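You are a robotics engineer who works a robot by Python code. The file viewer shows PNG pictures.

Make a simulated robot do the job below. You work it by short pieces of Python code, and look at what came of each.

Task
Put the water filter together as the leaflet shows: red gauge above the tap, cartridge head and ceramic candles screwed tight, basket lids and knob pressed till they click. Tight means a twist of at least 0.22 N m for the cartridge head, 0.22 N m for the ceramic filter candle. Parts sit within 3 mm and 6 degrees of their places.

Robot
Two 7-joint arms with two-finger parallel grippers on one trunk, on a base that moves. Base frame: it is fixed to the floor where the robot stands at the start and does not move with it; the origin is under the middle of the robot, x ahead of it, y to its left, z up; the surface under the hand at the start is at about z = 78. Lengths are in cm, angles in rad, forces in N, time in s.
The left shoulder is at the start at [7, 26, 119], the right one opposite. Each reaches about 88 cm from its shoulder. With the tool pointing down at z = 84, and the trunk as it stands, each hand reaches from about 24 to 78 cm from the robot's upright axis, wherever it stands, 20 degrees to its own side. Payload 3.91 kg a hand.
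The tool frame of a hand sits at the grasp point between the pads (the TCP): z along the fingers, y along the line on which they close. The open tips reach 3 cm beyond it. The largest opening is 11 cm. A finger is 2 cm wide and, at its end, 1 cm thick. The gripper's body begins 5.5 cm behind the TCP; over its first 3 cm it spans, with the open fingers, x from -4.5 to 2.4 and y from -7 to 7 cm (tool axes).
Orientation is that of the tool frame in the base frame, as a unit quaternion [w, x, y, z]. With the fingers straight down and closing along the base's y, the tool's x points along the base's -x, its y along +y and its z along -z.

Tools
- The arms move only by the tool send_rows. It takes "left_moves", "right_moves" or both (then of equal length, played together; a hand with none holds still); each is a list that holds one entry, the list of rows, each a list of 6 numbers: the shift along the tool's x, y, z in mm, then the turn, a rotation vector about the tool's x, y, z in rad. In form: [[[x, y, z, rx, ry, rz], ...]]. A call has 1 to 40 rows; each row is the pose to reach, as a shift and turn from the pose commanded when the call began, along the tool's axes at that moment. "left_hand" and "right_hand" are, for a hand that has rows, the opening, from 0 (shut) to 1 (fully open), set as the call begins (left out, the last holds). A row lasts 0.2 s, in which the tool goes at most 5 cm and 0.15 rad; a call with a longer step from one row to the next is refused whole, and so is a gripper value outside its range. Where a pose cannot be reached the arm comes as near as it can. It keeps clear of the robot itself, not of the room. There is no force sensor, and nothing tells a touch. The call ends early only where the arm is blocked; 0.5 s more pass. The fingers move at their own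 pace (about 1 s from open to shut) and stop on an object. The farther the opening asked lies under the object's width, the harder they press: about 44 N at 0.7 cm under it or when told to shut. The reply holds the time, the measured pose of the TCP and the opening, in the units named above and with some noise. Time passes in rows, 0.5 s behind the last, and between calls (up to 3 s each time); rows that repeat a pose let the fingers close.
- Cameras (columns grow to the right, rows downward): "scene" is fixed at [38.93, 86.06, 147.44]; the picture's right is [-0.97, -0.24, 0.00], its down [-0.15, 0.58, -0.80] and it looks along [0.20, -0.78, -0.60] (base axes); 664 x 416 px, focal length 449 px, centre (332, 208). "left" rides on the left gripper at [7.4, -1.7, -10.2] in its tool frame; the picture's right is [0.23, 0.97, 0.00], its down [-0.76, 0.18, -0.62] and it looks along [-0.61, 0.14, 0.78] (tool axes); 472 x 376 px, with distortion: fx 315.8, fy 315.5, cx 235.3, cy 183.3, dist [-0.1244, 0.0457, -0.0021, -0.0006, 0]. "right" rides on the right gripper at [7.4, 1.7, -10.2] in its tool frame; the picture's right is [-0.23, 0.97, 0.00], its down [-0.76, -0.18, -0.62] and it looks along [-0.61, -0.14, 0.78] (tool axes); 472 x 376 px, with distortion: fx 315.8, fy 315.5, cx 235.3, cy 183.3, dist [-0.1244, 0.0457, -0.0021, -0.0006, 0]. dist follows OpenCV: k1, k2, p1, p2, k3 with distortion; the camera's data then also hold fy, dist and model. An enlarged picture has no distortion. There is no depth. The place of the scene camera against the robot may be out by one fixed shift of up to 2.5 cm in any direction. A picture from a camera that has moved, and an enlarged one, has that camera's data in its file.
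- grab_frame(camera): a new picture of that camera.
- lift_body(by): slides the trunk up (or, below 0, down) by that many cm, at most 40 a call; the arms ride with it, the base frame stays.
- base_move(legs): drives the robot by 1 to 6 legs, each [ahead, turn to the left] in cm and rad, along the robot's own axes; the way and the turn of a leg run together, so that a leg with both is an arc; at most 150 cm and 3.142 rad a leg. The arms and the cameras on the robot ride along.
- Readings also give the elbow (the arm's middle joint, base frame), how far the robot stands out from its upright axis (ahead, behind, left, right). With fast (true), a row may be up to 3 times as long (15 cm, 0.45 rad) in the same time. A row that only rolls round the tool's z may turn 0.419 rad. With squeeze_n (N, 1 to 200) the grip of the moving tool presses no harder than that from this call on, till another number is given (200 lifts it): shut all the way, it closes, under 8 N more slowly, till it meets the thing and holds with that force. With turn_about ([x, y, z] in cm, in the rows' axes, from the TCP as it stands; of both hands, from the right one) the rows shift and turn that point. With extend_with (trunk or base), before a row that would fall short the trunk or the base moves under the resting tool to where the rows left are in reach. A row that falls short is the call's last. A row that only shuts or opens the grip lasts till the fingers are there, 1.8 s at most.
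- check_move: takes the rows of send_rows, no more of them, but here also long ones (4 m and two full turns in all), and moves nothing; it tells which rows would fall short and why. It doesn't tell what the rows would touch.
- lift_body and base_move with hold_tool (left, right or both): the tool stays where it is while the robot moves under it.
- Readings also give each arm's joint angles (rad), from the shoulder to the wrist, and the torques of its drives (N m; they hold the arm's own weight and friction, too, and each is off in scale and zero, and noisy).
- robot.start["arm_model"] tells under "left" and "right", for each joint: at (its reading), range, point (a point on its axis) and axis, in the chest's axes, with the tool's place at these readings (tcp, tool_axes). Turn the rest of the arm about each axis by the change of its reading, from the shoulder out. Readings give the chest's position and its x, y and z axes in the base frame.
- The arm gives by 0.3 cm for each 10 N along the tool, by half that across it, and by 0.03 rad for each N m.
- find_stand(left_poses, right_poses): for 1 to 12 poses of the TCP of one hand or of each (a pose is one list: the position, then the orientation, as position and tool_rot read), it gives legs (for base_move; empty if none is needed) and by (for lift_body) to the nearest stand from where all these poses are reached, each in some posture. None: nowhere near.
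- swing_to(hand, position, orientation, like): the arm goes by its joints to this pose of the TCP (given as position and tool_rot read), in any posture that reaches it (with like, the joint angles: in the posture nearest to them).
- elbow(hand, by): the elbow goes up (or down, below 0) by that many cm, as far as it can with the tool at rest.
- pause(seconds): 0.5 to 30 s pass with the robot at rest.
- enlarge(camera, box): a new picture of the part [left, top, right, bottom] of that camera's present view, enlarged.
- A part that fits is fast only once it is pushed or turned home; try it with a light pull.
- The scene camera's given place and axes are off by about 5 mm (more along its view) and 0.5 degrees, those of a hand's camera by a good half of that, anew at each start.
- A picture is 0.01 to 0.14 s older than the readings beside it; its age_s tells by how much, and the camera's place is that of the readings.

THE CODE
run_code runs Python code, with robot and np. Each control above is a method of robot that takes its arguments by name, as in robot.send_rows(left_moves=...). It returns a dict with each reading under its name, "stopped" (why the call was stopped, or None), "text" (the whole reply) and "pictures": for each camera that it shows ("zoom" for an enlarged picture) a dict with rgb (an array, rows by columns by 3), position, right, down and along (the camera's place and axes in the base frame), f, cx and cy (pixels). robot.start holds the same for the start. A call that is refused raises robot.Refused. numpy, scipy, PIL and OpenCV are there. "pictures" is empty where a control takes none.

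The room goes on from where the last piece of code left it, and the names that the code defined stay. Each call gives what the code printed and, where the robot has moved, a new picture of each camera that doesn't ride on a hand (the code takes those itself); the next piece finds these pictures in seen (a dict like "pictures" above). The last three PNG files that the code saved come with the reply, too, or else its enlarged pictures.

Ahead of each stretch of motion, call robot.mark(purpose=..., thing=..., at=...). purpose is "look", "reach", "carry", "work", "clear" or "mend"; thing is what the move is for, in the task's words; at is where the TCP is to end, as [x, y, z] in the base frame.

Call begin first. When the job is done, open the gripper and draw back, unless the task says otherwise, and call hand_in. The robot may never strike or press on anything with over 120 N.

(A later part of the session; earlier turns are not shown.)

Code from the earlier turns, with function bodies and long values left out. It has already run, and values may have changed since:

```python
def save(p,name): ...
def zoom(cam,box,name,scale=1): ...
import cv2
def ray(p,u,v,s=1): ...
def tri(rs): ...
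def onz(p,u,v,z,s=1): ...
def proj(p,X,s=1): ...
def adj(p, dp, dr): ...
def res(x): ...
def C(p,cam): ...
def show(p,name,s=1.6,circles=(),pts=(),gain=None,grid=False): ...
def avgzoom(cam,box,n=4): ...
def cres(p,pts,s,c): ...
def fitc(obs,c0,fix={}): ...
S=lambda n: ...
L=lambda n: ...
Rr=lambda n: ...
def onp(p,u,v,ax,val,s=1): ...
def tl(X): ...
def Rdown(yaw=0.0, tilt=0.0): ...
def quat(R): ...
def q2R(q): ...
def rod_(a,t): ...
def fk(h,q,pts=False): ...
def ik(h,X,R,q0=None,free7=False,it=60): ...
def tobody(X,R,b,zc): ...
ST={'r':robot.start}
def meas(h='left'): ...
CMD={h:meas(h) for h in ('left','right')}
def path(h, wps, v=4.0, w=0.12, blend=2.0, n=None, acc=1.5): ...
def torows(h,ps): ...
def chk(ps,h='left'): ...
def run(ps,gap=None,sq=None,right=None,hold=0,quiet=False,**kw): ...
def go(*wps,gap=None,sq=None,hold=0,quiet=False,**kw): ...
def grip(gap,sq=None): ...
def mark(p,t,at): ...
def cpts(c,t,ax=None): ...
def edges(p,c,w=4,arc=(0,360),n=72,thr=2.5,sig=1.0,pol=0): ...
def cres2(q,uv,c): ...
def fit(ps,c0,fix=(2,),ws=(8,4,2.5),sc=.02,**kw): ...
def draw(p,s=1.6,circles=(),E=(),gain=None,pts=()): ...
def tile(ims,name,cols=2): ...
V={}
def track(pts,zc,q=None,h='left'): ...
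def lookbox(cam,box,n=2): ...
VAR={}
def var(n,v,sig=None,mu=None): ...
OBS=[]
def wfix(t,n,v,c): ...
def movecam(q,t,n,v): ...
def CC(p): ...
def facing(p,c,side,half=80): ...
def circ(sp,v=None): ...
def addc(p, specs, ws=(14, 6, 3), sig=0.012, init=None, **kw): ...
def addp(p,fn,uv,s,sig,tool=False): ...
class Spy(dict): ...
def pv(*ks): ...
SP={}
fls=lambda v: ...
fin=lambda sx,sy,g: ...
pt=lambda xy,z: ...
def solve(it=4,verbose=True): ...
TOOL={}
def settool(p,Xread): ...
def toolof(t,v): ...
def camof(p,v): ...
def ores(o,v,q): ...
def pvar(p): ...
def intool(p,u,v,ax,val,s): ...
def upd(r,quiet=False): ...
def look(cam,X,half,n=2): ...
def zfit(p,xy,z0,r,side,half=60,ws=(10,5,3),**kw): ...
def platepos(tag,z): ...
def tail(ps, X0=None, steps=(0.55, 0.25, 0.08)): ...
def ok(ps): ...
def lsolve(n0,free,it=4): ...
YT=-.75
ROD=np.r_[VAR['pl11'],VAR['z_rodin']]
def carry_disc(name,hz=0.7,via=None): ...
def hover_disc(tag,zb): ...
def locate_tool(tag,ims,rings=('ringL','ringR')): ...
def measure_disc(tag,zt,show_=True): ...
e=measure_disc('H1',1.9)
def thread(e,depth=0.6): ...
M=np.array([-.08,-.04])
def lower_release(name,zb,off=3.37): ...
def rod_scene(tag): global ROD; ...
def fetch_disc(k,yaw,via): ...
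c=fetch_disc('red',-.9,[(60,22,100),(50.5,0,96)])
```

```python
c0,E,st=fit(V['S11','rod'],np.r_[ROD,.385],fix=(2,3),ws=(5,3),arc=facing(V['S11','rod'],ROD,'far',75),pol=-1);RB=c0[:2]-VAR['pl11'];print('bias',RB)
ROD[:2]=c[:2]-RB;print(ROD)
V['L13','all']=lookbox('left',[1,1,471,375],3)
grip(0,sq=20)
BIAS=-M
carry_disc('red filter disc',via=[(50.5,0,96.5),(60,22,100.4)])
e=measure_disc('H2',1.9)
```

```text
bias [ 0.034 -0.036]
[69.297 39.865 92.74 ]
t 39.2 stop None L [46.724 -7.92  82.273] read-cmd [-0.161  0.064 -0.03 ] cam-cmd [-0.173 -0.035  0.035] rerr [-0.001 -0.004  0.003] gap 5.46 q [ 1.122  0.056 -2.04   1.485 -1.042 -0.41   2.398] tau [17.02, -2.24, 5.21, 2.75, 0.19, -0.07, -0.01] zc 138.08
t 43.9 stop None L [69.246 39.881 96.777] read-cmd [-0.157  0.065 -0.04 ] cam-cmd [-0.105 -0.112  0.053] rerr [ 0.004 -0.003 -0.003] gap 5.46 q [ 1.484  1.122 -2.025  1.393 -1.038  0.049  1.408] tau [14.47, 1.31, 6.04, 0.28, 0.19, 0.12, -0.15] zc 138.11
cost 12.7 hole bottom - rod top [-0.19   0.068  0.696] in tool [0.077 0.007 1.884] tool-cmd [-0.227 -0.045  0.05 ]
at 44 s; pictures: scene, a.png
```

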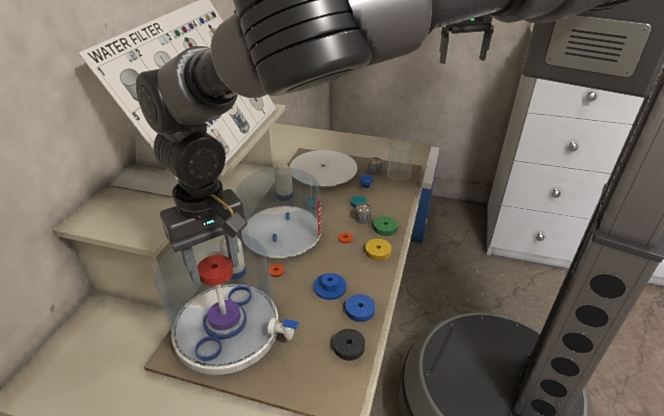

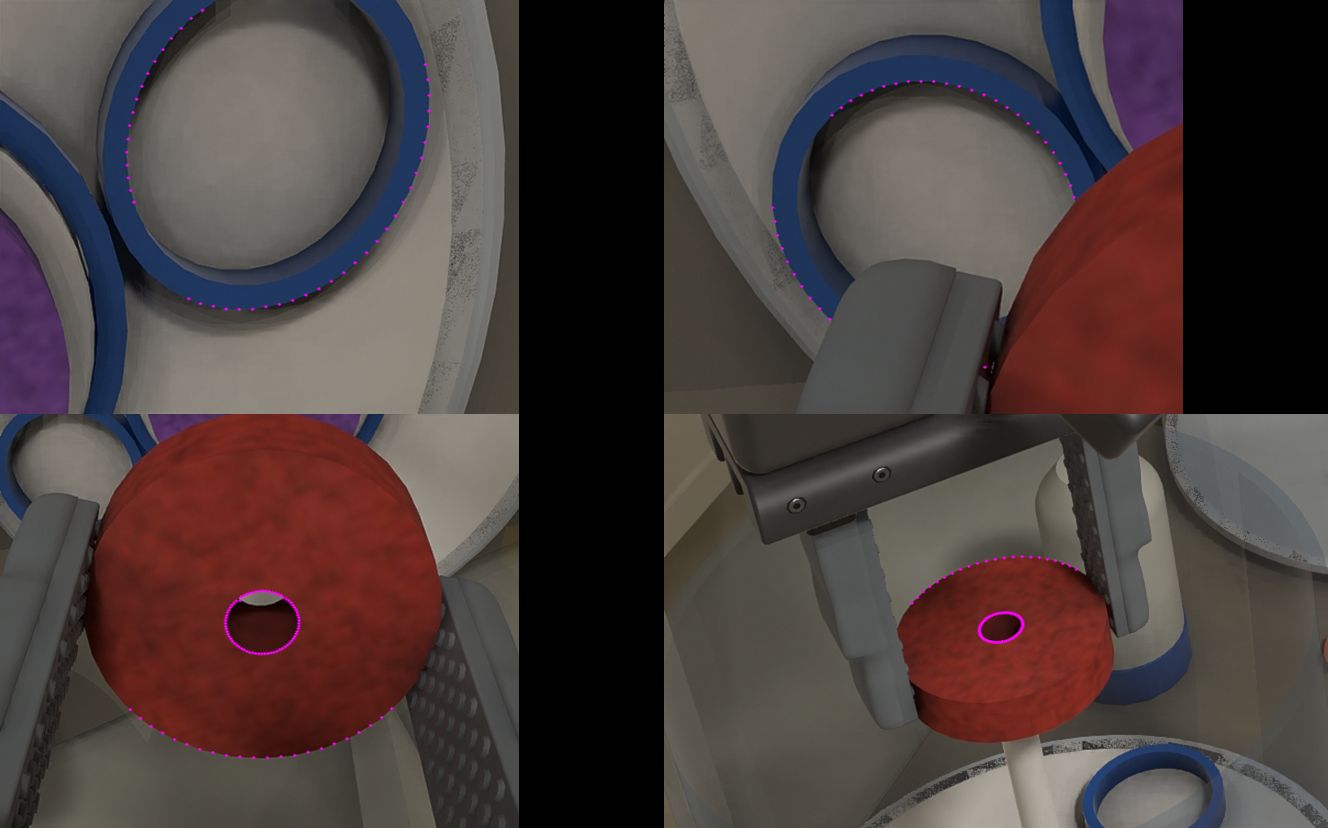

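```python
M=np.array([-.12,-.04])
def eff(e,k=.55):
    dev=(toolof(ST['r']['time'],VAR)[0]-CMD['left'][0])[:2]-M
    return np.r_[e[:2]-k*dev,e[2]]
d=thread(eff(e));print(d)
e2=measure_disc('H2b',1.88)
if e2[2]<-.35: lower_release('red filter disc',83.68)
```

```text
t 45.0 stop None L [69.58  39.686 95.49 ] read-cmd [ 0.032 -0.104 -0.084] cam-cmd [ 0.111 -0.193  0.116] rerr [ 0.004 -0.002 -0.004] gap 5.46 q [ 1.449  1.098 -2.025  1.354 -1.009  0.056  1.401] tau [14.95, 1.3, 6.06, 0.18, 0.16, -0.07, -0.17] zc 138.11
[ 0.072 -0.149  0.016]
cost 14.7 hole bottom - rod top [ 0.122 -0.074 -0.606] in tool [0.088 0.002 1.871] tool-cmd [-0.03  -0.121  0.031]
t 46.7 stop None L [69.52  39.754 87.83 ] read-cmd [ 0.163 -0.215  0.   ] cam-cmd [ 0.043 -0.088  0.161] rerr [ 0.004 -0.004 -0.003] gap 5.46 q [ 1.248  0.995 -2.014  1.164 -0.843  0.093  1.363] tau [13.38, 3.72, 4.36, 0.27, 0.07, 0.07, -0.15] zc 138.11
z err 0.08043893145855918
t 47.3 stop None L [69.542 39.732 87.874] read-cmd [ 0.183 -0.235  0.04 ] cam-cmd [ 0.067 -0.112  0.208] rerr [ 0.003 -0.003 -0.003] gap 6.76 q [ 1.25   0.993 -2.012  1.164 -0.843  0.094  1.363] tau [14.89, 5.36, 4.64, 0.24, 0.12, 0.01, -0.08] zc 138.11
at 47 s; pictures: scene, a.png
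```

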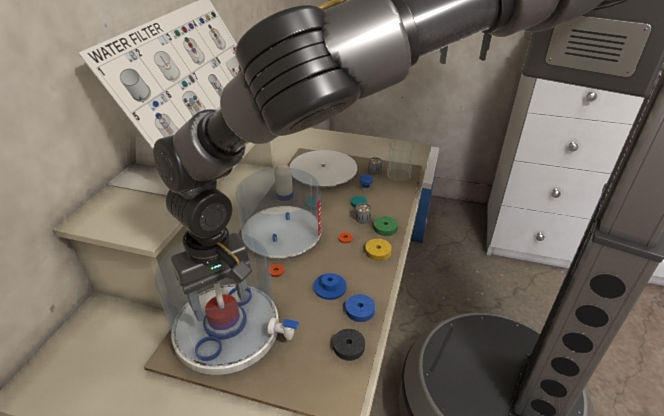

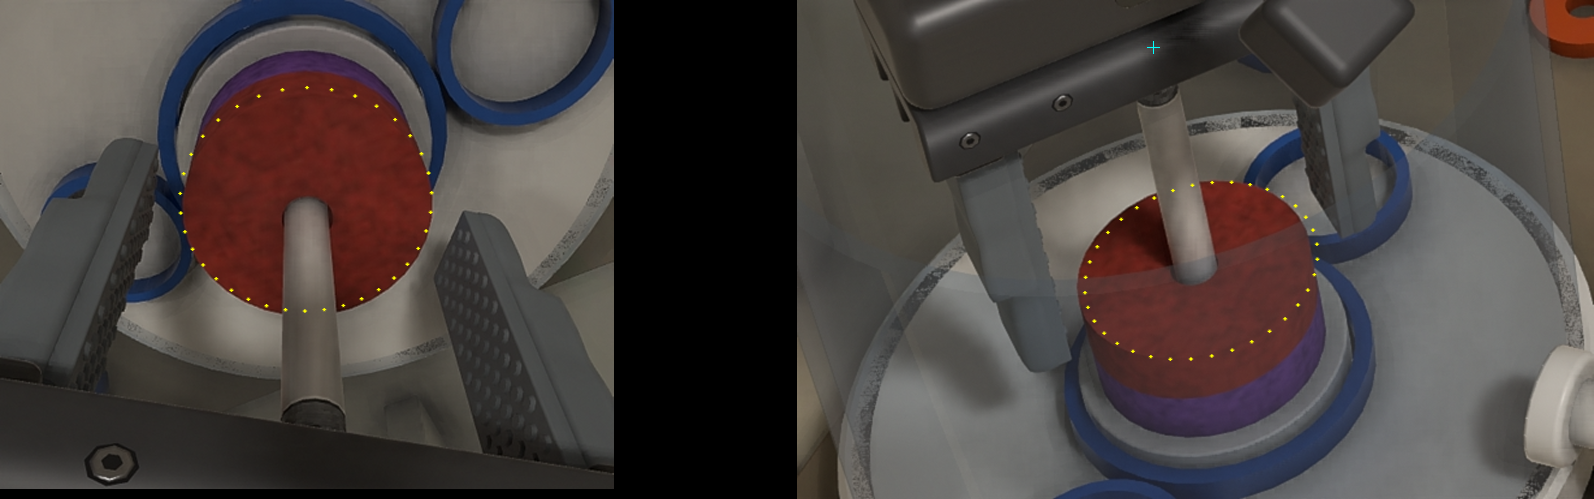

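```python
M=np.array([-.07,-.06]);BIAS=-M
def rings_scene(tag):
    out=[]
    for k in('ringL','ringR'):
        p=look('scene',np.r_[VAR[k],81.7],4,2);n0=len(OBS);var('tmp',VAR[k]);VAR['tmp']=VAR[k].copy()
        addc(p,[(('tmp',)+s[0][1:],)+s[1:] for s in SP[k]],ws=(5,3));lsolve(n0,['tmp']);del OBS[n0:];out.append(VAR['tmp']-VAR[k])
    print('tank shift',out);return out
c=fetch_disc('green',-.85,[(60,24,100),(50,10,95)]);rings_scene('g')
ROD[:2]=c[:2]-RB;print(ROD)
grip(0,sq=20)
carry_disc('green filter disc',hz=.4,via=[(50,10,95.5),(59,24,100.4)])
e=measure_disc('H3',1.9)
```

```text
t 51.9 stop None L [45.972  4.046 82.28 ] read-cmd [-0.036 -0.175 -0.04 ] cam-cmd [ 0.088 -0.184  0.06 ] rerr [-0.001 -0.002 -0.003] gap 6.76 q [ 1.087  0.372 -2.044  1.794 -1.012 -0.579  2.384] tau [14.86, 0.13, 5.19, 3.23, 0.16, -0.12, -0.13] zc 137.76
disc in tool [ 0.146 -0.083  1.916]
rod top [ 0.156 -0.088] (30, 0.003)
tank shift [array([-0.001, -0.003]), array([-0.005, -0.007])]
[69.448 39.866 92.74 ]
t 53.3 stop None L [45.943  4.116 82.416] read-cmd [-0.056 -0.095  0.1  ] cam-cmd [ 0.051 -0.123  0.193] rerr [-0.002 -0.002  0.001] gap 5.36 q [ 1.089  0.37  -2.042  1.796 -1.014 -0.578  2.386] tau [15.42, 0.21, 4.87, 3.54, 0.08, 0.13, -0.01] zc 137.76
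t 57.2 stop None L [69.446 39.907 96.596] read-cmd [-0.088 -0.056  0.06 ] cam-cmd [-0.055  0.019  0.191] rerr [-0.003 -0.003  0.002] gap 5.36 q [ 1.461  1.119 -1.995  1.372 -1.044  0.052  1.398] tau [13.81, 1.82, 6.22, -0.25, 0.16, 0.13, -0.21] zc 138.08
cost 18.5 hole bottom - rod top [-0.184  0.118  0.37 ] in tool [ 0.198 -0.009  1.956] tool-cmd [-0.111 -0.065  0.096]
at 57 s; pictures: scene, b.png, a.png
```

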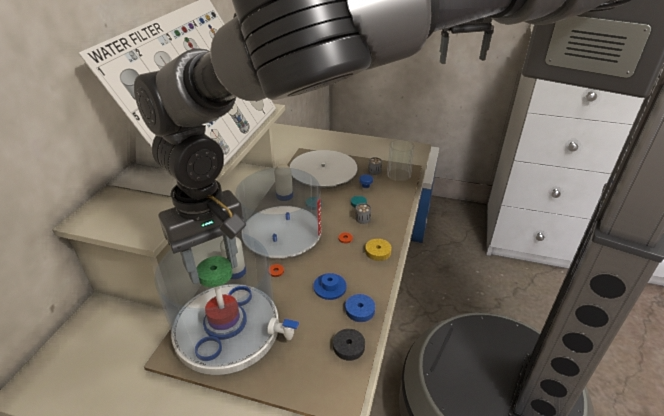

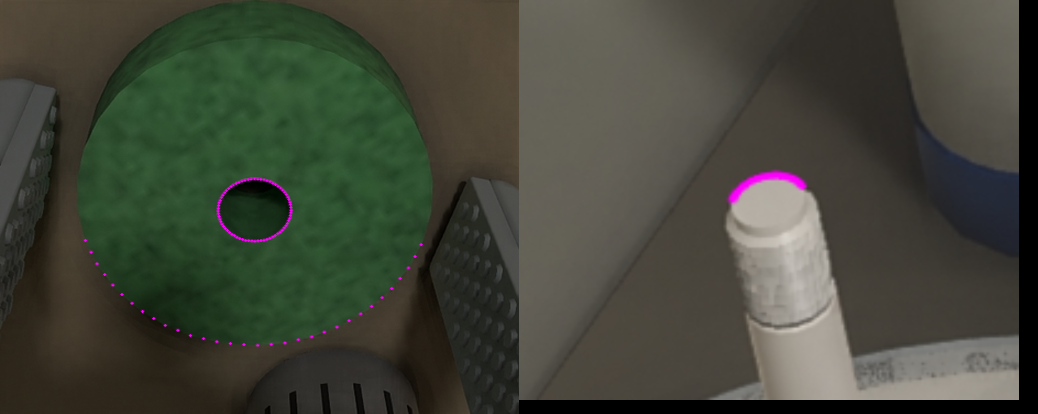

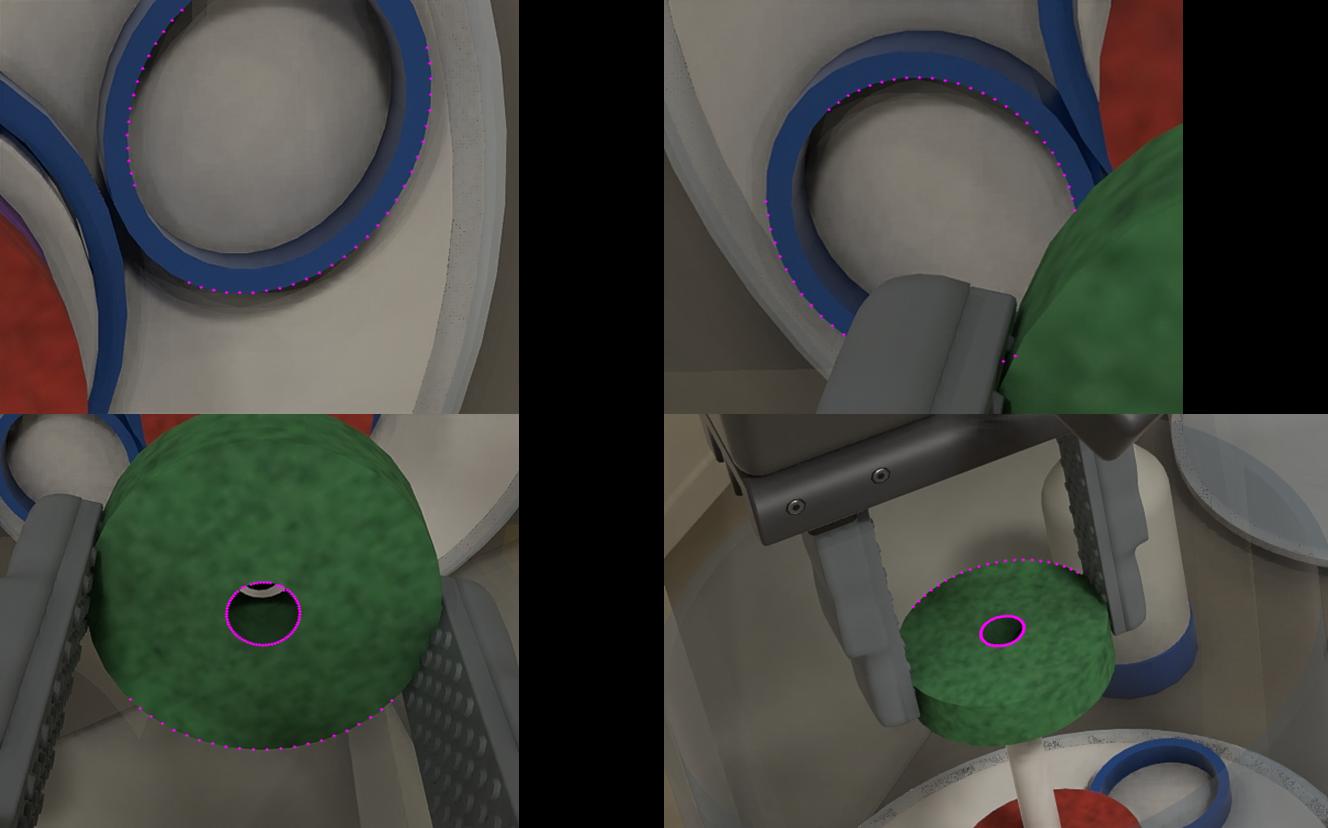

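```python
def lower_release(name,zb,tag):
    R=CMD['left'][1];X,Rt=toolof(ST['r']['time'],VAR);oh=np.r_[VAR['h'+tag],VAR['zh'+tag]]-X
    z=max(87.75,zb+1.5-oh[2]-.1);xy=(ROD[:2]+VAR['ring'])/2-M-oh[:2]
    go((np.r_[xy,z],R),v=2.5,acc=1.0)
    t=ST['r']['time'];print('z err',TOOL[t][0][2]-z)
    if TOOL[t][0][2]-z>.6: raise RuntimeError('blocked')
    mark('clear',name,np.r_[ROD[:2],99.5])
    grip(6.8)
    pd=look('left',np.r_[ROD[:2],zb+3],6);ps_=look('scene',np.r_[ROD[:2],zb+2],5);c=np.r_[ROD[:2],zb+1.5,2.778]
    tile([draw(pd,1.3,circles=[c],pts=[ROD]),draw(ps_,1.2,circles=[c],pts=[ROD])],'a.png');V[name,'in']=pd;V[name,'ins']=ps_
d=thread(eff(e,.4));print(d)
e2=measure_disc('H3b',1.95)
if e2[2]<-.35: lower_release('green filter disc',85.18,'H3b')
```

```text
t 58.6 stop None L [69.675 39.821 95.506] read-cmd [-0.025  0.045  0.049] cam-cmd [ 0.006 -0.013 -0.039] rerr [-0.004 -0.001  0.002] gap 5.36 q [ 1.435  1.103 -1.995  1.344 -1.023  0.058  1.391] tau [14.91, 1.54, 6.43, 0.83, 0.0, -0.02, 0.01] zc 138.08
[-0.009  0.016  0.005]
cost 10.5 hole bottom - rod top [ 0.098  0.054 -0.708] in tool [0.153 0.002 2.022] tool-cmd [-0.033  0.021  0.054]
t 60.4 stop None L [69.545 39.707 88.665] read-cmd [-0.022 -0.11   0.078] cam-cmd [-0.071 -0.116  0.048] rerr [-0.004 -0.004  0.002] gap 5.36 q [ 1.274  1.007 -2.028  1.192 -0.848  0.094  1.377] tau [15.1, 4.63, 4.56, -0.31, 0.04, 0.05, -0.18] zc 138.25
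z err 0.06258730728956152
t 60.9 stop None L [69.564 39.706 88.654] read-cmd [-0.002 -0.11   0.068] cam-cmd [-0.055 -0.118  0.036] rerr [-0.004 -0.004  0.002] gap 6.87 q [ 1.272  1.007 -2.028  1.19  -0.848  0.094  1.377] tau [14.89, 4.32, 4.9, -1.23, 0.17, -0.09, -0.08] zc 138.25
at 61 s; pictures: scene, a.png
```

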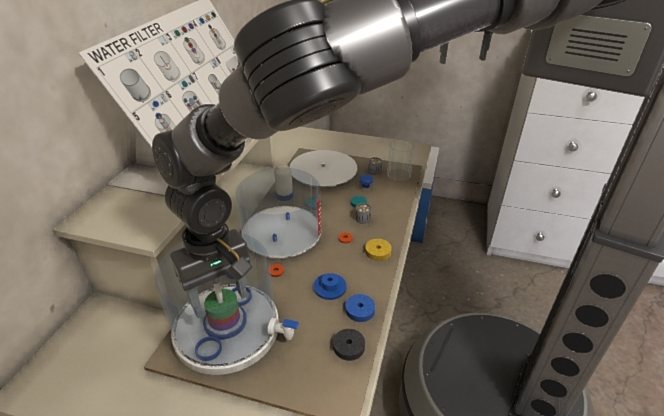

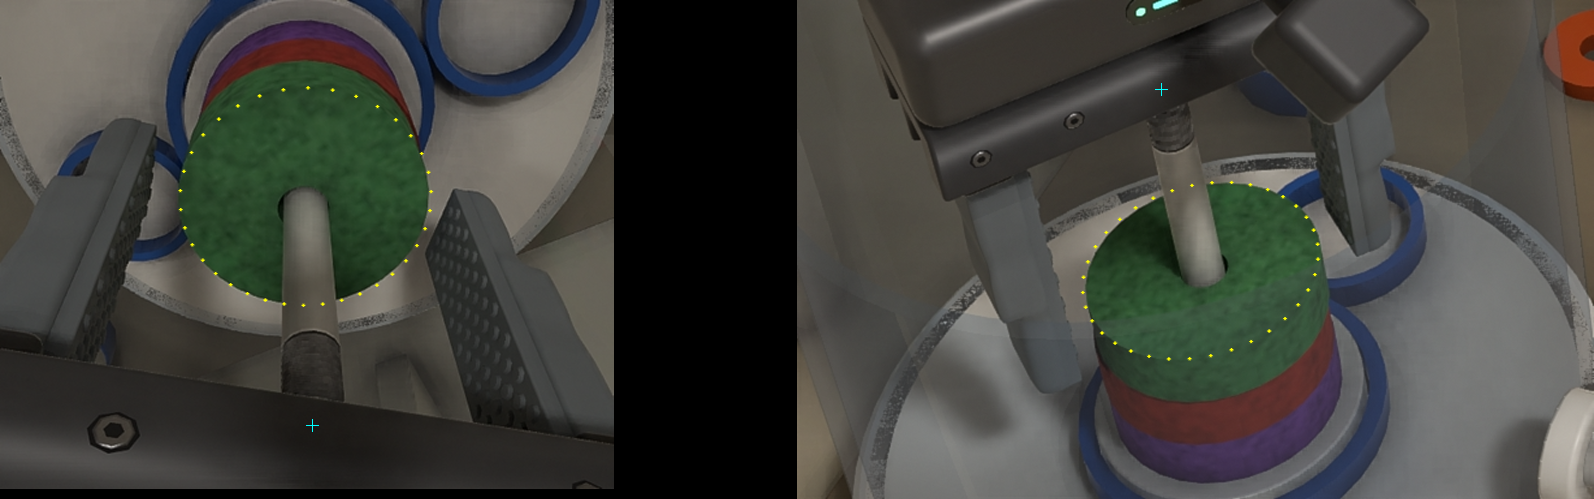

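```python
solve(2);pv('cal_left','black','yellow','blue','z_disc')
def carry_disc(name,k,hz=0.4,via=()):
    X,R=CMD['left'];off=X[2]-78.94;oh=Rdown(YT)@[INH[0],0,0]
    H=np.r_[ROD[:2]-M-oh[:2],ROD[2]+hz+off]
    w=[((X[0],X[1],X[2]+6),R)]+[(a,Rdown(YT)) for a in via]+[(np.r_[H[:2],100.4],Rdown(YT)),(H,Rdown(YT))]
    ps=ok(tail(path('left',w,blend=2.0,v=4)))
    mark('carry',name,H-[0,0,5]);run(ps)
def inhand(k):
    t=ST['r']['time'];p=look('left',np.r_[VAR[k],80.4],4);c,E,st=fit(p,np.r_[VAR[k],VAR['z_disc'],.564],fix=(2,3),ws=(16,8,4,3))
    X,R=toolof(t,VAR);o=R.T@(c[:3]-X);print('in hand',o,st);return o
c=fetch_disc('black',YT,[(54.5,39,100)]);ROD[:2]=c[:2]-RB;print(ROD)
grip(0,sq=20);INH=inhand('black')
carry_disc('black filter disc','black',via=[(55,39,100.4)])
e=measure_disc('H4',1.9)
```

```text
cost 253.7 obs 185 worst [(86, 'scene', 15.0, ('pl5', 'z_pl5', 'r_plate'), 6.0), (53, 'left', 0.0, ('ring', 'z_ring', 'r_rin'), 5.6), (130, 'scene', 20.1, 'p', 5.0), (110, 'scene', 17.5, ('pl8', 'z_pl8', 'r_plate'), 4.5)]
cal_left [-0.2433, -0.0243, -0.0398, -0.0062, 0.0019, 0.0011] +- [0.009, 0.029, 0.044, 0.001, 0.001, 0.001]
black [47.051, 38.114] +- [0.032, 0.03]
yellow [46.124, 12.612] +- [0.032, 0.032]
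blue [46.744, 29.618] +- [0.031, 0.029]
z_disc [80.405] +- [0.057]
t 64.6 stop None L [46.931 38.093 82.274] read-cmd [-0.291 -0.084  0.03 ] cam-cmd [-0.089 -0.078 -0.023] rerr [-0.003 -0.002  0.001] gap 6.87 q [ 0.965  1.241 -2.101  1.819 -0.49  -0.407  1.511] tau [6.48, 7.41, 2.57, 1.86, 0.32, -0.16, -0.2] zc 138.18
disc in tool [-0.029  0.032  1.86 ]
rod top [ 0.068 -0.011] (30, 0.003)
[69.389 39.928 92.74 ]
t 66.0 stop None L [46.951 38.102 82.234] read-cmd [-0.271 -0.074 -0.01 ] cam-cmd [-0.069 -0.07  -0.062] rerr [-0.003 -0.002  0.001] gap 5.39 q [ 0.965  1.239 -2.101  1.817 -0.49  -0.405  1.511] tau [6.3, 7.53, 2.4, 1.61, 0.11, -0.06, 0.0] zc 138.18
in hand [-0.046 -0.004  1.829] (72, 0.009)
t 69.5 stop None L [69.437 40.033 96.519] read-cmd [ 0.025 -0.009  0.06 ] cam-cmd [-0.001  0.036  0.038] rerr [-0.003 -0.001  0.002] gap 5.39 q [ 1.372  1.133 -1.843  1.354 -1.108  0.012  1.356] tau [13.3, 3.54, 6.51, 0.41, 0.14, -0.01, -0.08] zc 138.16
cost 10.5 hole bottom - rod top [0.055 0.037 0.506] in tool [-0.037 -0.008  1.824] tool-cmd [-0.007 -0.015  0.1  ]
at 69 s; pictures: scene, b.png, a.png
```

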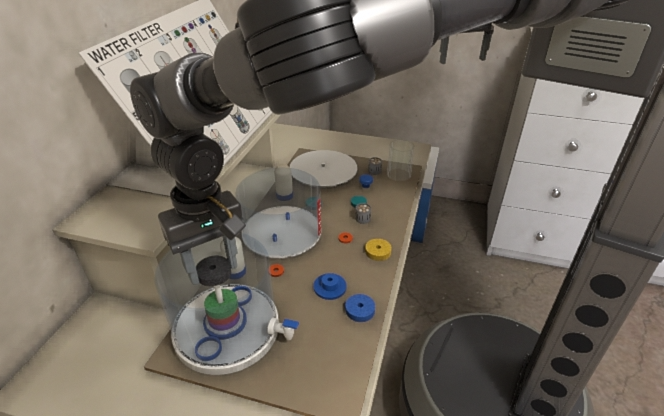

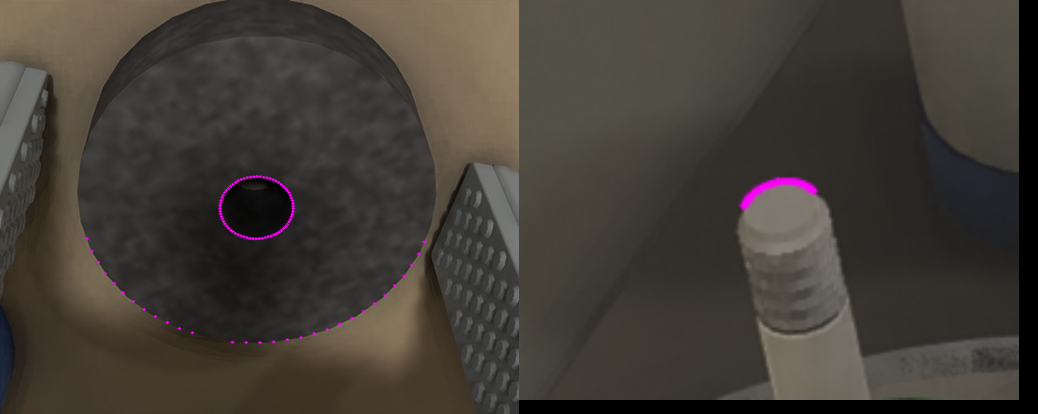

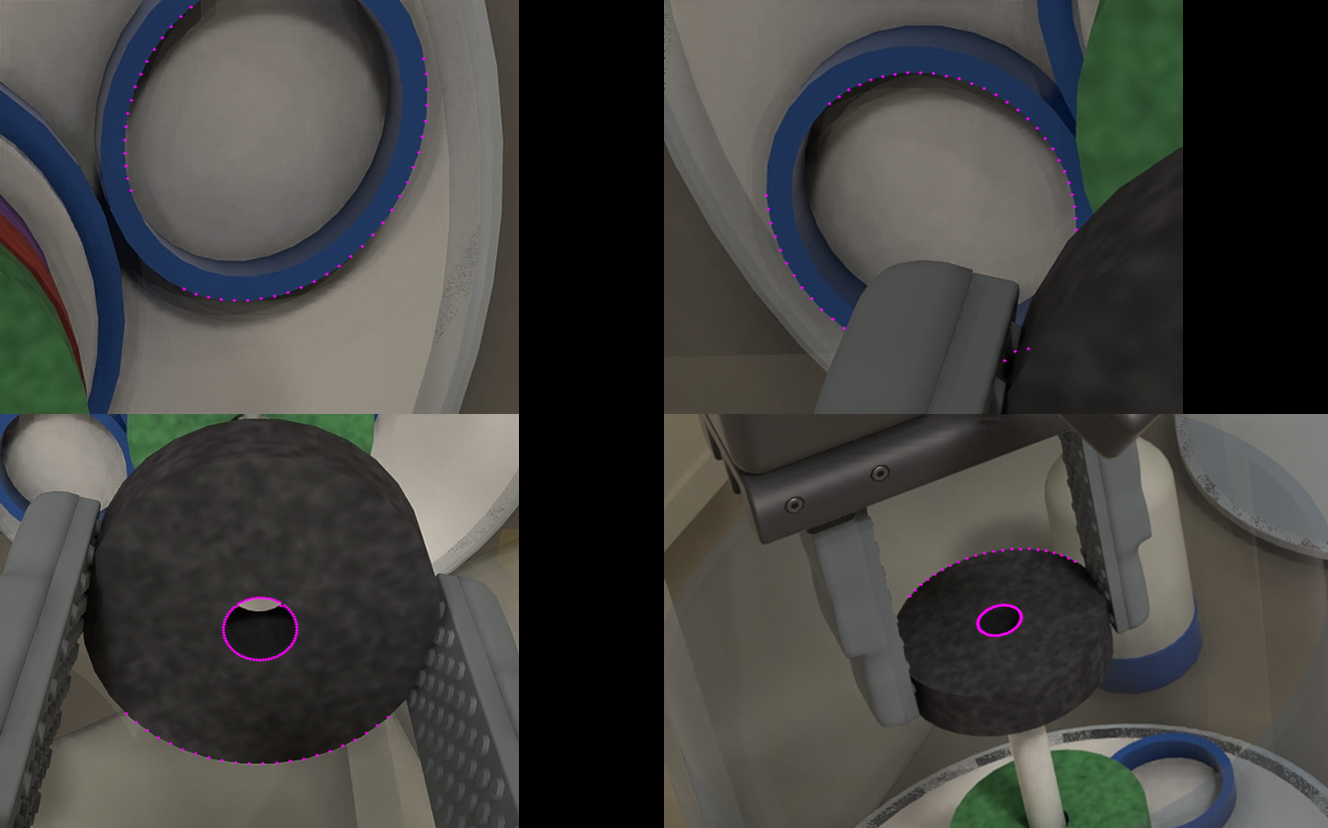

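```python
d=thread(eff(e,.5));print(d)
e2=measure_disc('H4b',1.83)
if e2[2]<-.35: lower_release('black filter disc',86.68,'H4b')
```

```text
t 70.5 stop None L [69.407 39.908 95.391] read-cmd [-0.021 -0.034  0.115] cam-cmd [ 0.032 -0.159 -0.063] rerr [-0.004 -0.002  0.002] gap 5.39 q [ 1.344  1.122 -1.843  1.337 -1.08   0.012  1.351] tau [13.38, 3.98, 6.79, 0.52, 0.19, -0.03, -0.12] zc 138.16
[ 0.005 -0.097  0.026]
cost 23.3 hole bottom - rod top [-0.033 -0.006 -0.662] in tool [-0.025 -0.012  1.806] tool-cmd [-0.063 -0.046  0.02 ]
t 71.8 stop None L [69.485 39.821 89.937] read-cmd [ 0.124 -0.184  0.074] cam-cmd [-0.067 -0.122  0.027] rerr [-0.002 -0.002  0.001] gap 5.39 q [ 1.244  1.044 -1.897  1.216 -0.941  0.047  1.335] tau [14.82, 5.91, 6.21, 0.41, 0.25, 0.03, -0.08] zc 137.96
z err 0.05056490915774248
t 72.6 stop None L [69.506 39.819 89.938] read-cmd [ 0.144 -0.184  0.074] cam-cmd [-0.044 -0.125  0.03 ] rerr [-0.003 -0.002  0.001] gap 6.82 q [ 1.244  1.044 -1.897  1.216 -0.941  0.047  1.335] tau [15.01, 4.02, 4.99, -0.27, 0.05, -0.02, -0.09] zc 137.96
at 73 s; pictures: scene, a.png
```

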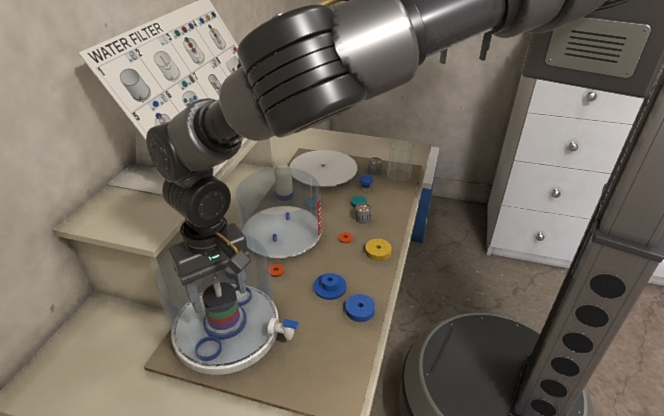

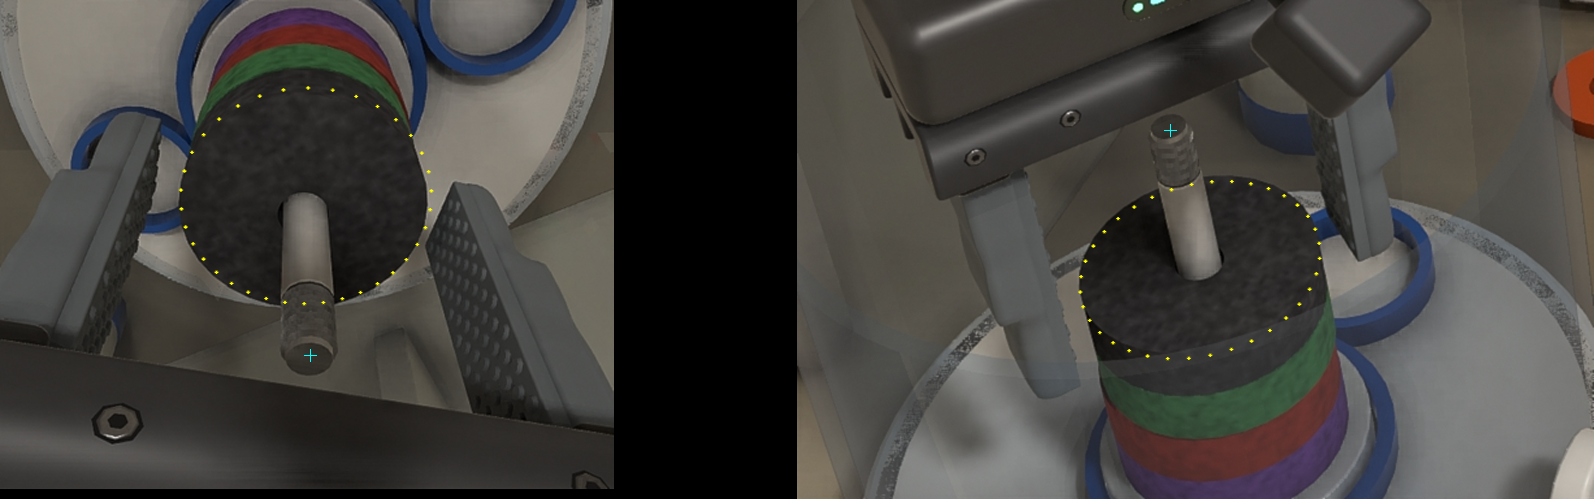

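```python
M=np.array([-.06,-.06])
c=fetch_disc('yellow',YT,[(58.5,27,100),(50,17,94.5)]);ROD[:2]=c[:2]-RB;print(ROD)
grip(0,sq=20);INH=inhand('yellow')
carry_disc('yellow filter disc','yellow',via=[(50,17,95),(58,27,100.4)])
e=measure_disc('H5',1.87)
```

```text
t 76.7 stop None L [46.118 12.669 82.355] read-cmd [-0.014  0.068  0.13 ] cam-cmd [-0.117 -0.074  0.039] rerr [-0.002 -0.002  0.002] gap 6.82 q [ 0.99   0.641 -1.937  1.902 -0.991 -0.663  2.269] tau [12.68, 4.35, 4.48, 3.4, 0.17, 0.09, -0.05] zc 137.91
disc in tool [-0.011  0.019  1.947]
rod top [ 0.145 -0.107] (30, 0.002)
[69.466 39.832 92.74 ]
t 78.1 stop None L [46.148 12.649 82.324] read-cmd [0.016 0.048 0.1  ] cam-cmd [-0.089 -0.093  0.008] rerr [-0.002 -0.002  0.002] gap 5.42 q [ 0.99   0.641 -1.937  1.901 -0.99  -0.661  2.267] tau [13.28, 3.66, 3.84, 3.66, 0.23, 0.01, -0.1] zc 137.91
in hand [ 0.023 -0.006  1.919] (72, 0.009)
t 81.9 stop None L [69.356 39.887 96.458] read-cmd [-0.233  0.023 -0.07 ] cam-cmd [-0.141 -0.003  0.045] rerr [-0.003 -0.001  0.   ] gap 5.42 q [ 1.374  1.129 -1.847  1.353 -1.107  0.014  1.358] tau [14.0, 2.99, 6.27, 0.16, 0.15, -0.11, -0.06] zc 138.17
cost 12.9 hole bottom - rod top [0.011 0.061 0.375] in tool [ 0.028 -0.009  1.922] tool-cmd [-0.04   0.012  0.067]
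at 82 s; pictures: scene, b.png, a.png
```

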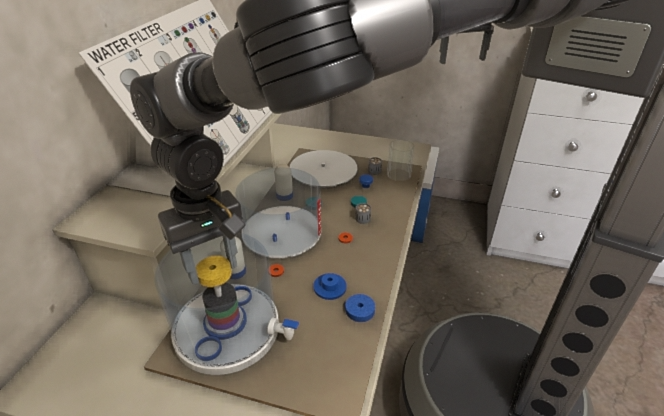

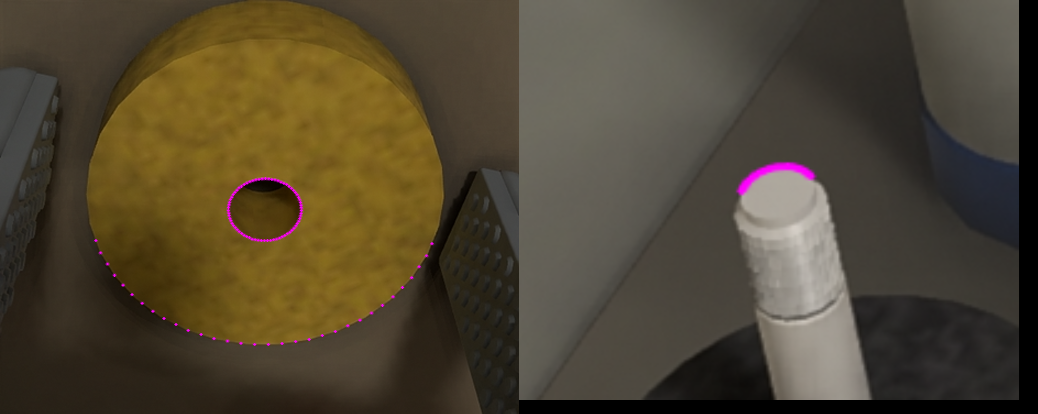

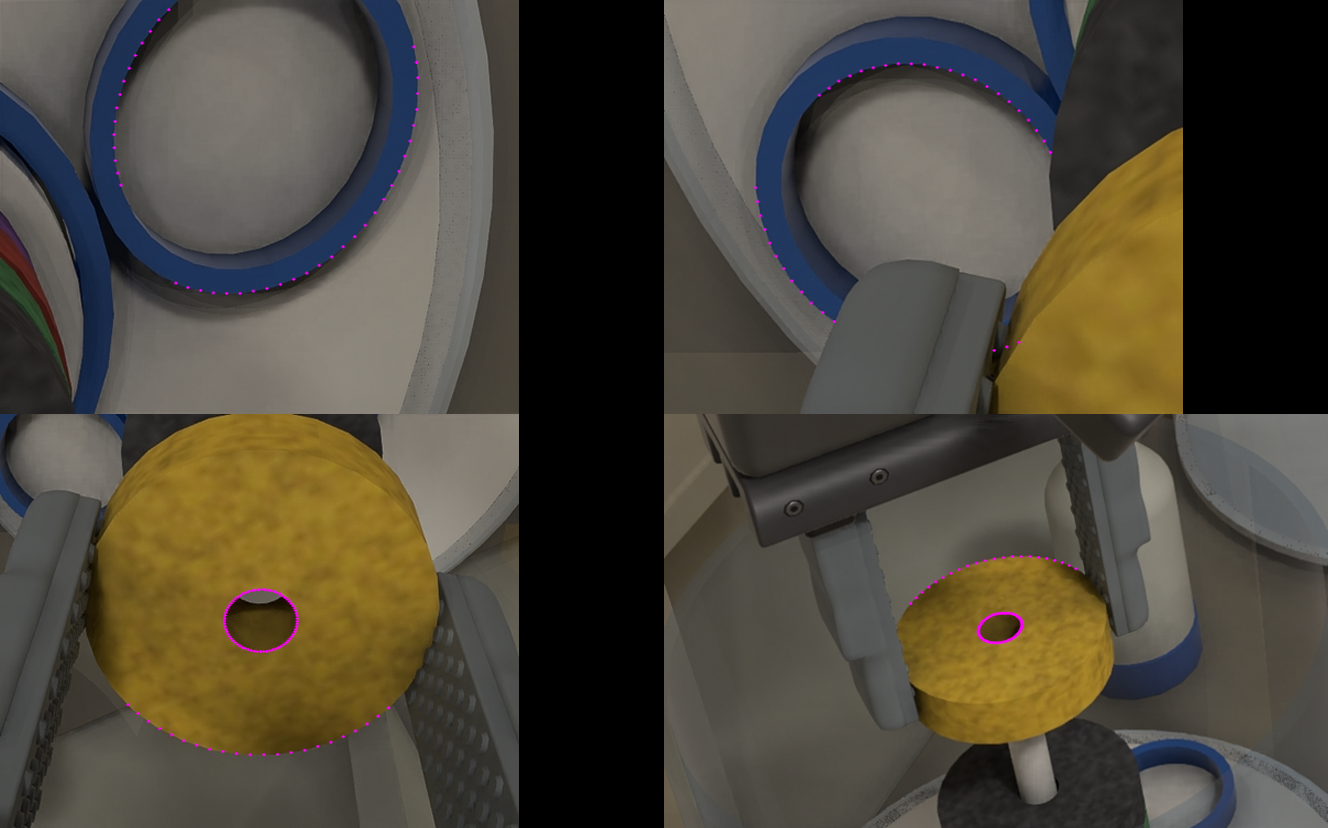

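```python
d=thread(eff(e,.5));print(d)
e2=measure_disc('H5b',1.92)
if e2[2]<-.35: lower_release('yellow filter disc',88.18,'H5b')
```

```text
t 83.2 stop None L [69.48  39.792 95.525] read-cmd [-0.052 -0.042 -0.056] cam-cmd [-0.073 -0.078  0.115] rerr [-0.004 -0.001  0.002] gap 5.42 q [ 1.349  1.117 -1.847  1.335 -1.082  0.014  1.354] tau [12.88, 2.45, 6.07, 0.66, 0.23, 0.11, -0.16] zc 138.17
[-0.062 -0.06   0.03 ]
cost 7.8 hole bottom - rod top [-0.019 -0.045 -0.637] in tool [ 0.032 -0.011  1.918] tool-cmd [-0.07  -0.066  0.025]
t 84.3 stop None L [69.458 39.836 91.501] read-cmd [-0.086  0.031 -0.068] cam-cmd [-0.05  -0.137  0.073] rerr [-0.003 -0.002  0.002] gap 5.42 q [ 1.255  1.068 -1.85   1.243 -0.993  0.03   1.325] tau [14.46, 4.34, 5.36, 0.15, 0.25, -0.06, -0.01] zc 138.17
z err 0.00271684248865256
t 85.1 stop None L [69.491 39.86  91.468] read-cmd [-0.056  0.051 -0.098] cam-cmd [-0.014 -0.109  0.038] rerr [-0.003 -0.002  0.003] gap 6.81 q [ 1.255  1.068 -1.85   1.243 -0.993  0.03   1.325] tau [14.25, 3.81, 5.46, 0.63, 0.06, -0.06, 0.02] zc 138.17
at 85 s; pictures: scene, a.png
```

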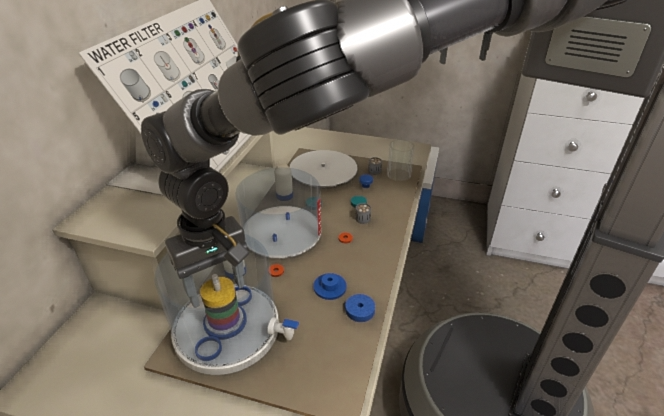

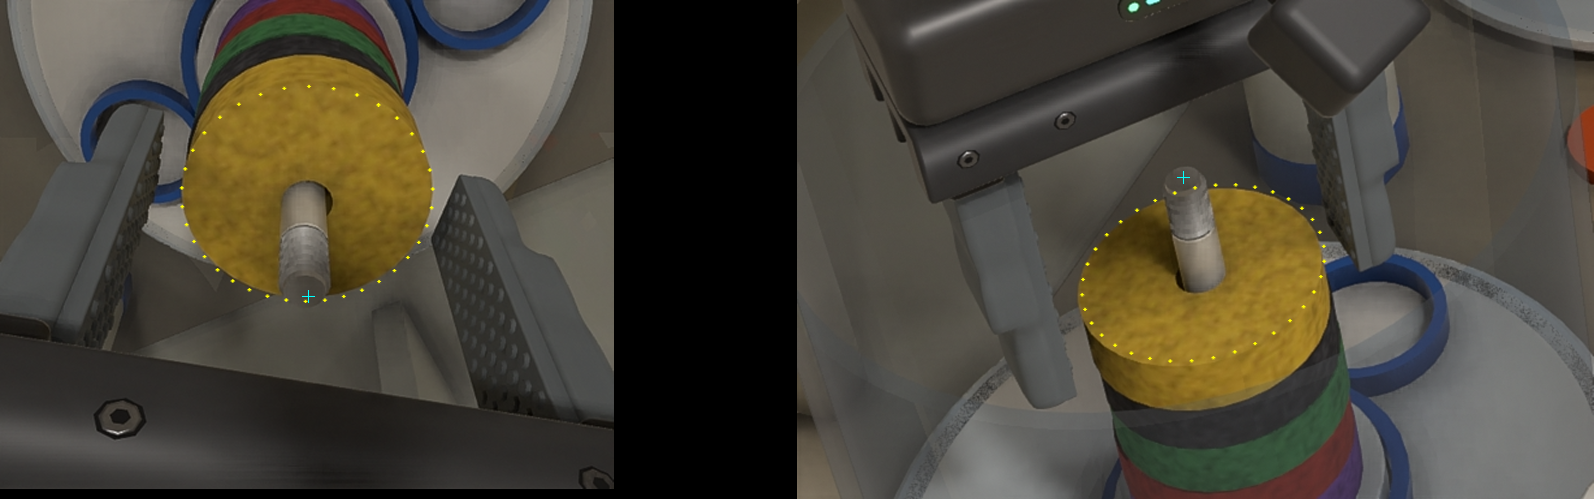

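```python
c=fetch_disc('blue',YT,[(55,34,100)]);ROD[:2]=c[:2]-RB;print(ROD)
grip(0,sq=20);INH=inhand('blue')
carry_disc('blue filter disc','blue',via=[(55.5,34,100.4)])
e=measure_disc('H6',1.87)
```

```text
t 88.7 stop None L [46.757 29.589 82.333] read-cmd [-0.114 -0.098  0.09 ] cam-cmd [ 0.02  -0.081  0.035] rerr [-0.004 -0.001  0.002] gap 6.81 q [ 0.951  1.086 -2.012  1.915 -0.649 -0.559  1.738] tau [8.21, 5.88, 3.45, 3.2, 0.07, 0.05, -0.03] zc 137.9
disc in tool [0.036 0.039 1.87 ]
rod top [ 0.115 -0.038] (30, 0.003)
[69.437 39.901 92.74 ]
t 90.0 stop None L [46.773 29.631 82.291] read-cmd [-0.094 -0.058  0.05 ] cam-cmd [ 0.033 -0.036 -0.007] rerr [-0.005 -0.001  0.002] gap 5.43 q [ 0.949  1.086 -2.011  1.913 -0.648 -0.555  1.735] tau [8.68, 6.3, 3.24, 3.71, -0.08, 0.0, 0.04] zc 137.9
in hand [-0.033  0.005  1.886] (72, 0.012)
t 93.3 stop None L [69.449 39.953 96.535] read-cmd [-0.023  0.026 -0.   ] cam-cmd [-0.025 -0.088  0.13 ] rerr [ 0.    -0.002  0.002] gap 5.41 q [ 1.372  1.127 -1.847  1.349 -1.107  0.012  1.356] tau [14.13, 2.81, 6.52, -0.08, 0.19, 0.13, -0.23] zc 138.11
cost 12.8 hole bottom - rod top [0.014 0.055 0.465] in tool [-0.004 -0.002  1.843] tool-cmd [-0.026 -0.028  0.077]
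at 93 s; pictures: scene, b.png, a.png
```

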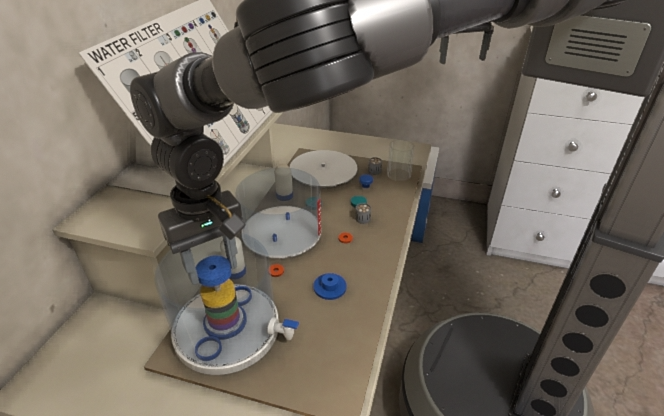

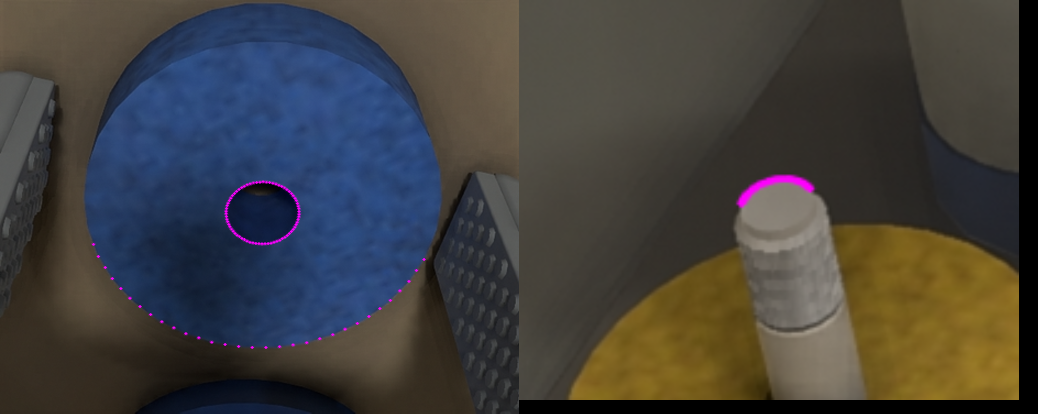

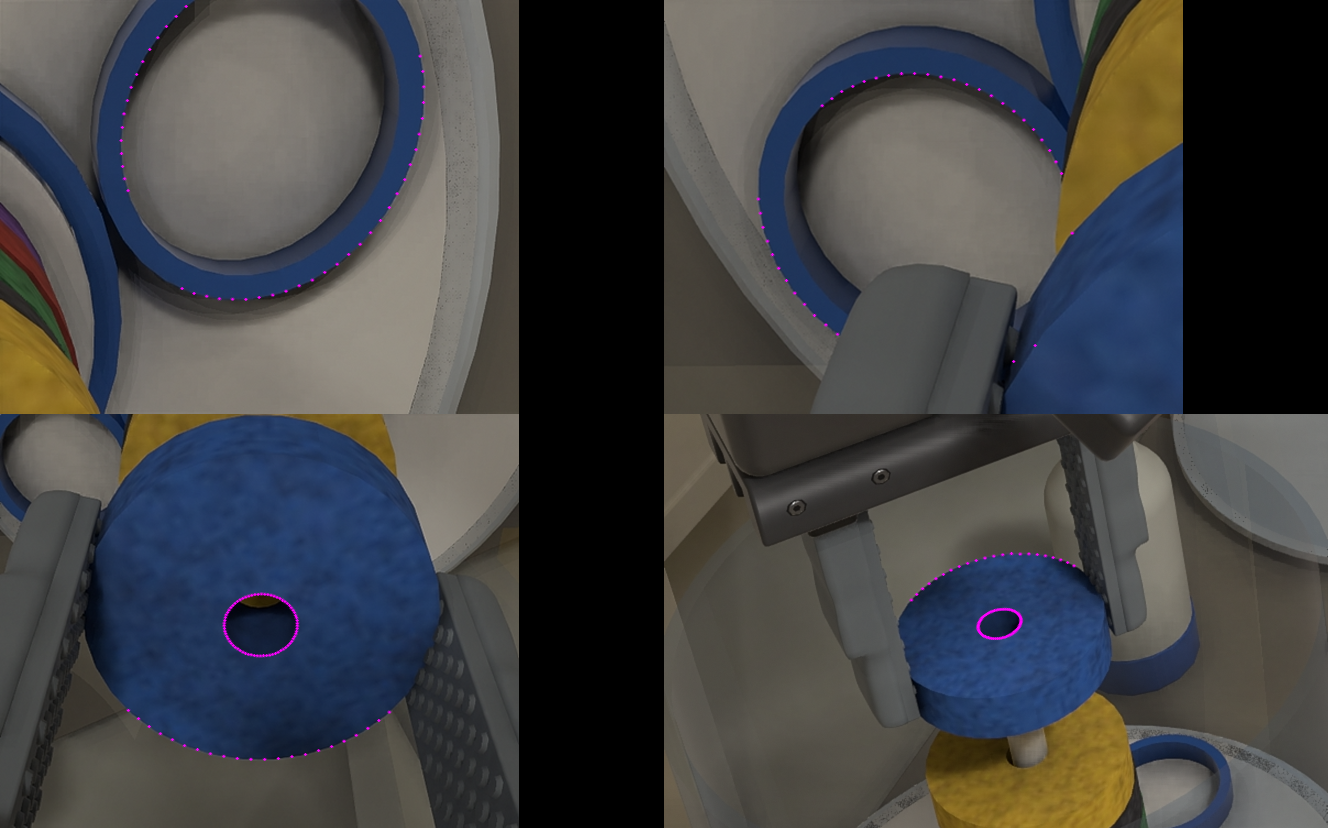

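```python
d=thread(eff(e,.5));print(d)
e2=measure_disc('H6b',1.85)
if e2[2]<-.35: lower_release('blue filter disc',89.66,'H6b')
c=[45.8,-19.85,88.0,3.22]
V['S2','sleeve']=look('scene',(45.8,-19.8,84),8,8)
tile([draw(V[k],1.3,gain=g,circles=[c,c[:3]+[2.87],c[:2]+[78.94,3.22]]) for k,g in [(('S2','sleeve'),(60,150)),(('R0','sleeve'),(50,130)),(('R1','sleeve'),(50,130))]],'b.png')
```

```text
t 94.5 stop None L [69.458 39.909 95.432] read-cmd [-0.035 -0.045  0.014] cam-cmd [ 0.    -0.026  0.039] rerr [ 0.002 -0.     0.   ] gap 5.41 q [ 1.344  1.115 -1.847  1.328 -1.082  0.014  1.351] tau [14.2, 3.44, 6.7, -0.46, 0.15, -0.04, -0.08] zc 138.11
[-0.018 -0.035  0.026]
cost 22.8 hole bottom - rod top [ 0.032  0.005 -0.658] in tool [-0.008 -0.001  1.852] tool-cmd [-0.008 -0.04   0.029]
t 95.6 stop None L [69.39  39.957 92.96 ] read-cmd [-0.101  0.008 -0.022] cam-cmd [-0.08   0.043  0.117] rerr [0.001 0.001 0.003] gap 5.41 q [ 1.286  1.087 -1.85   1.278 -1.026  0.021  1.333] tau [13.34, 3.44, 5.69, 0.49, 0.12, -0.11, 0.05] zc 138.11
z err 0.04741522826928701
t 96.2 stop None L [69.377 39.937 92.936] read-cmd [-0.121 -0.012 -0.042] cam-cmd [-0.087  0.022  0.089] rerr [0.001 0.001 0.003] gap 6.81 q [ 1.286  1.086 -1.85   1.278 -1.025  0.019  1.335] tau [14.72, 4.68, 5.95, 0.44, 0.2, -0.07, -0.13] zc 138.11
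at 96 s; pictures: scene, a.png, b.png
```

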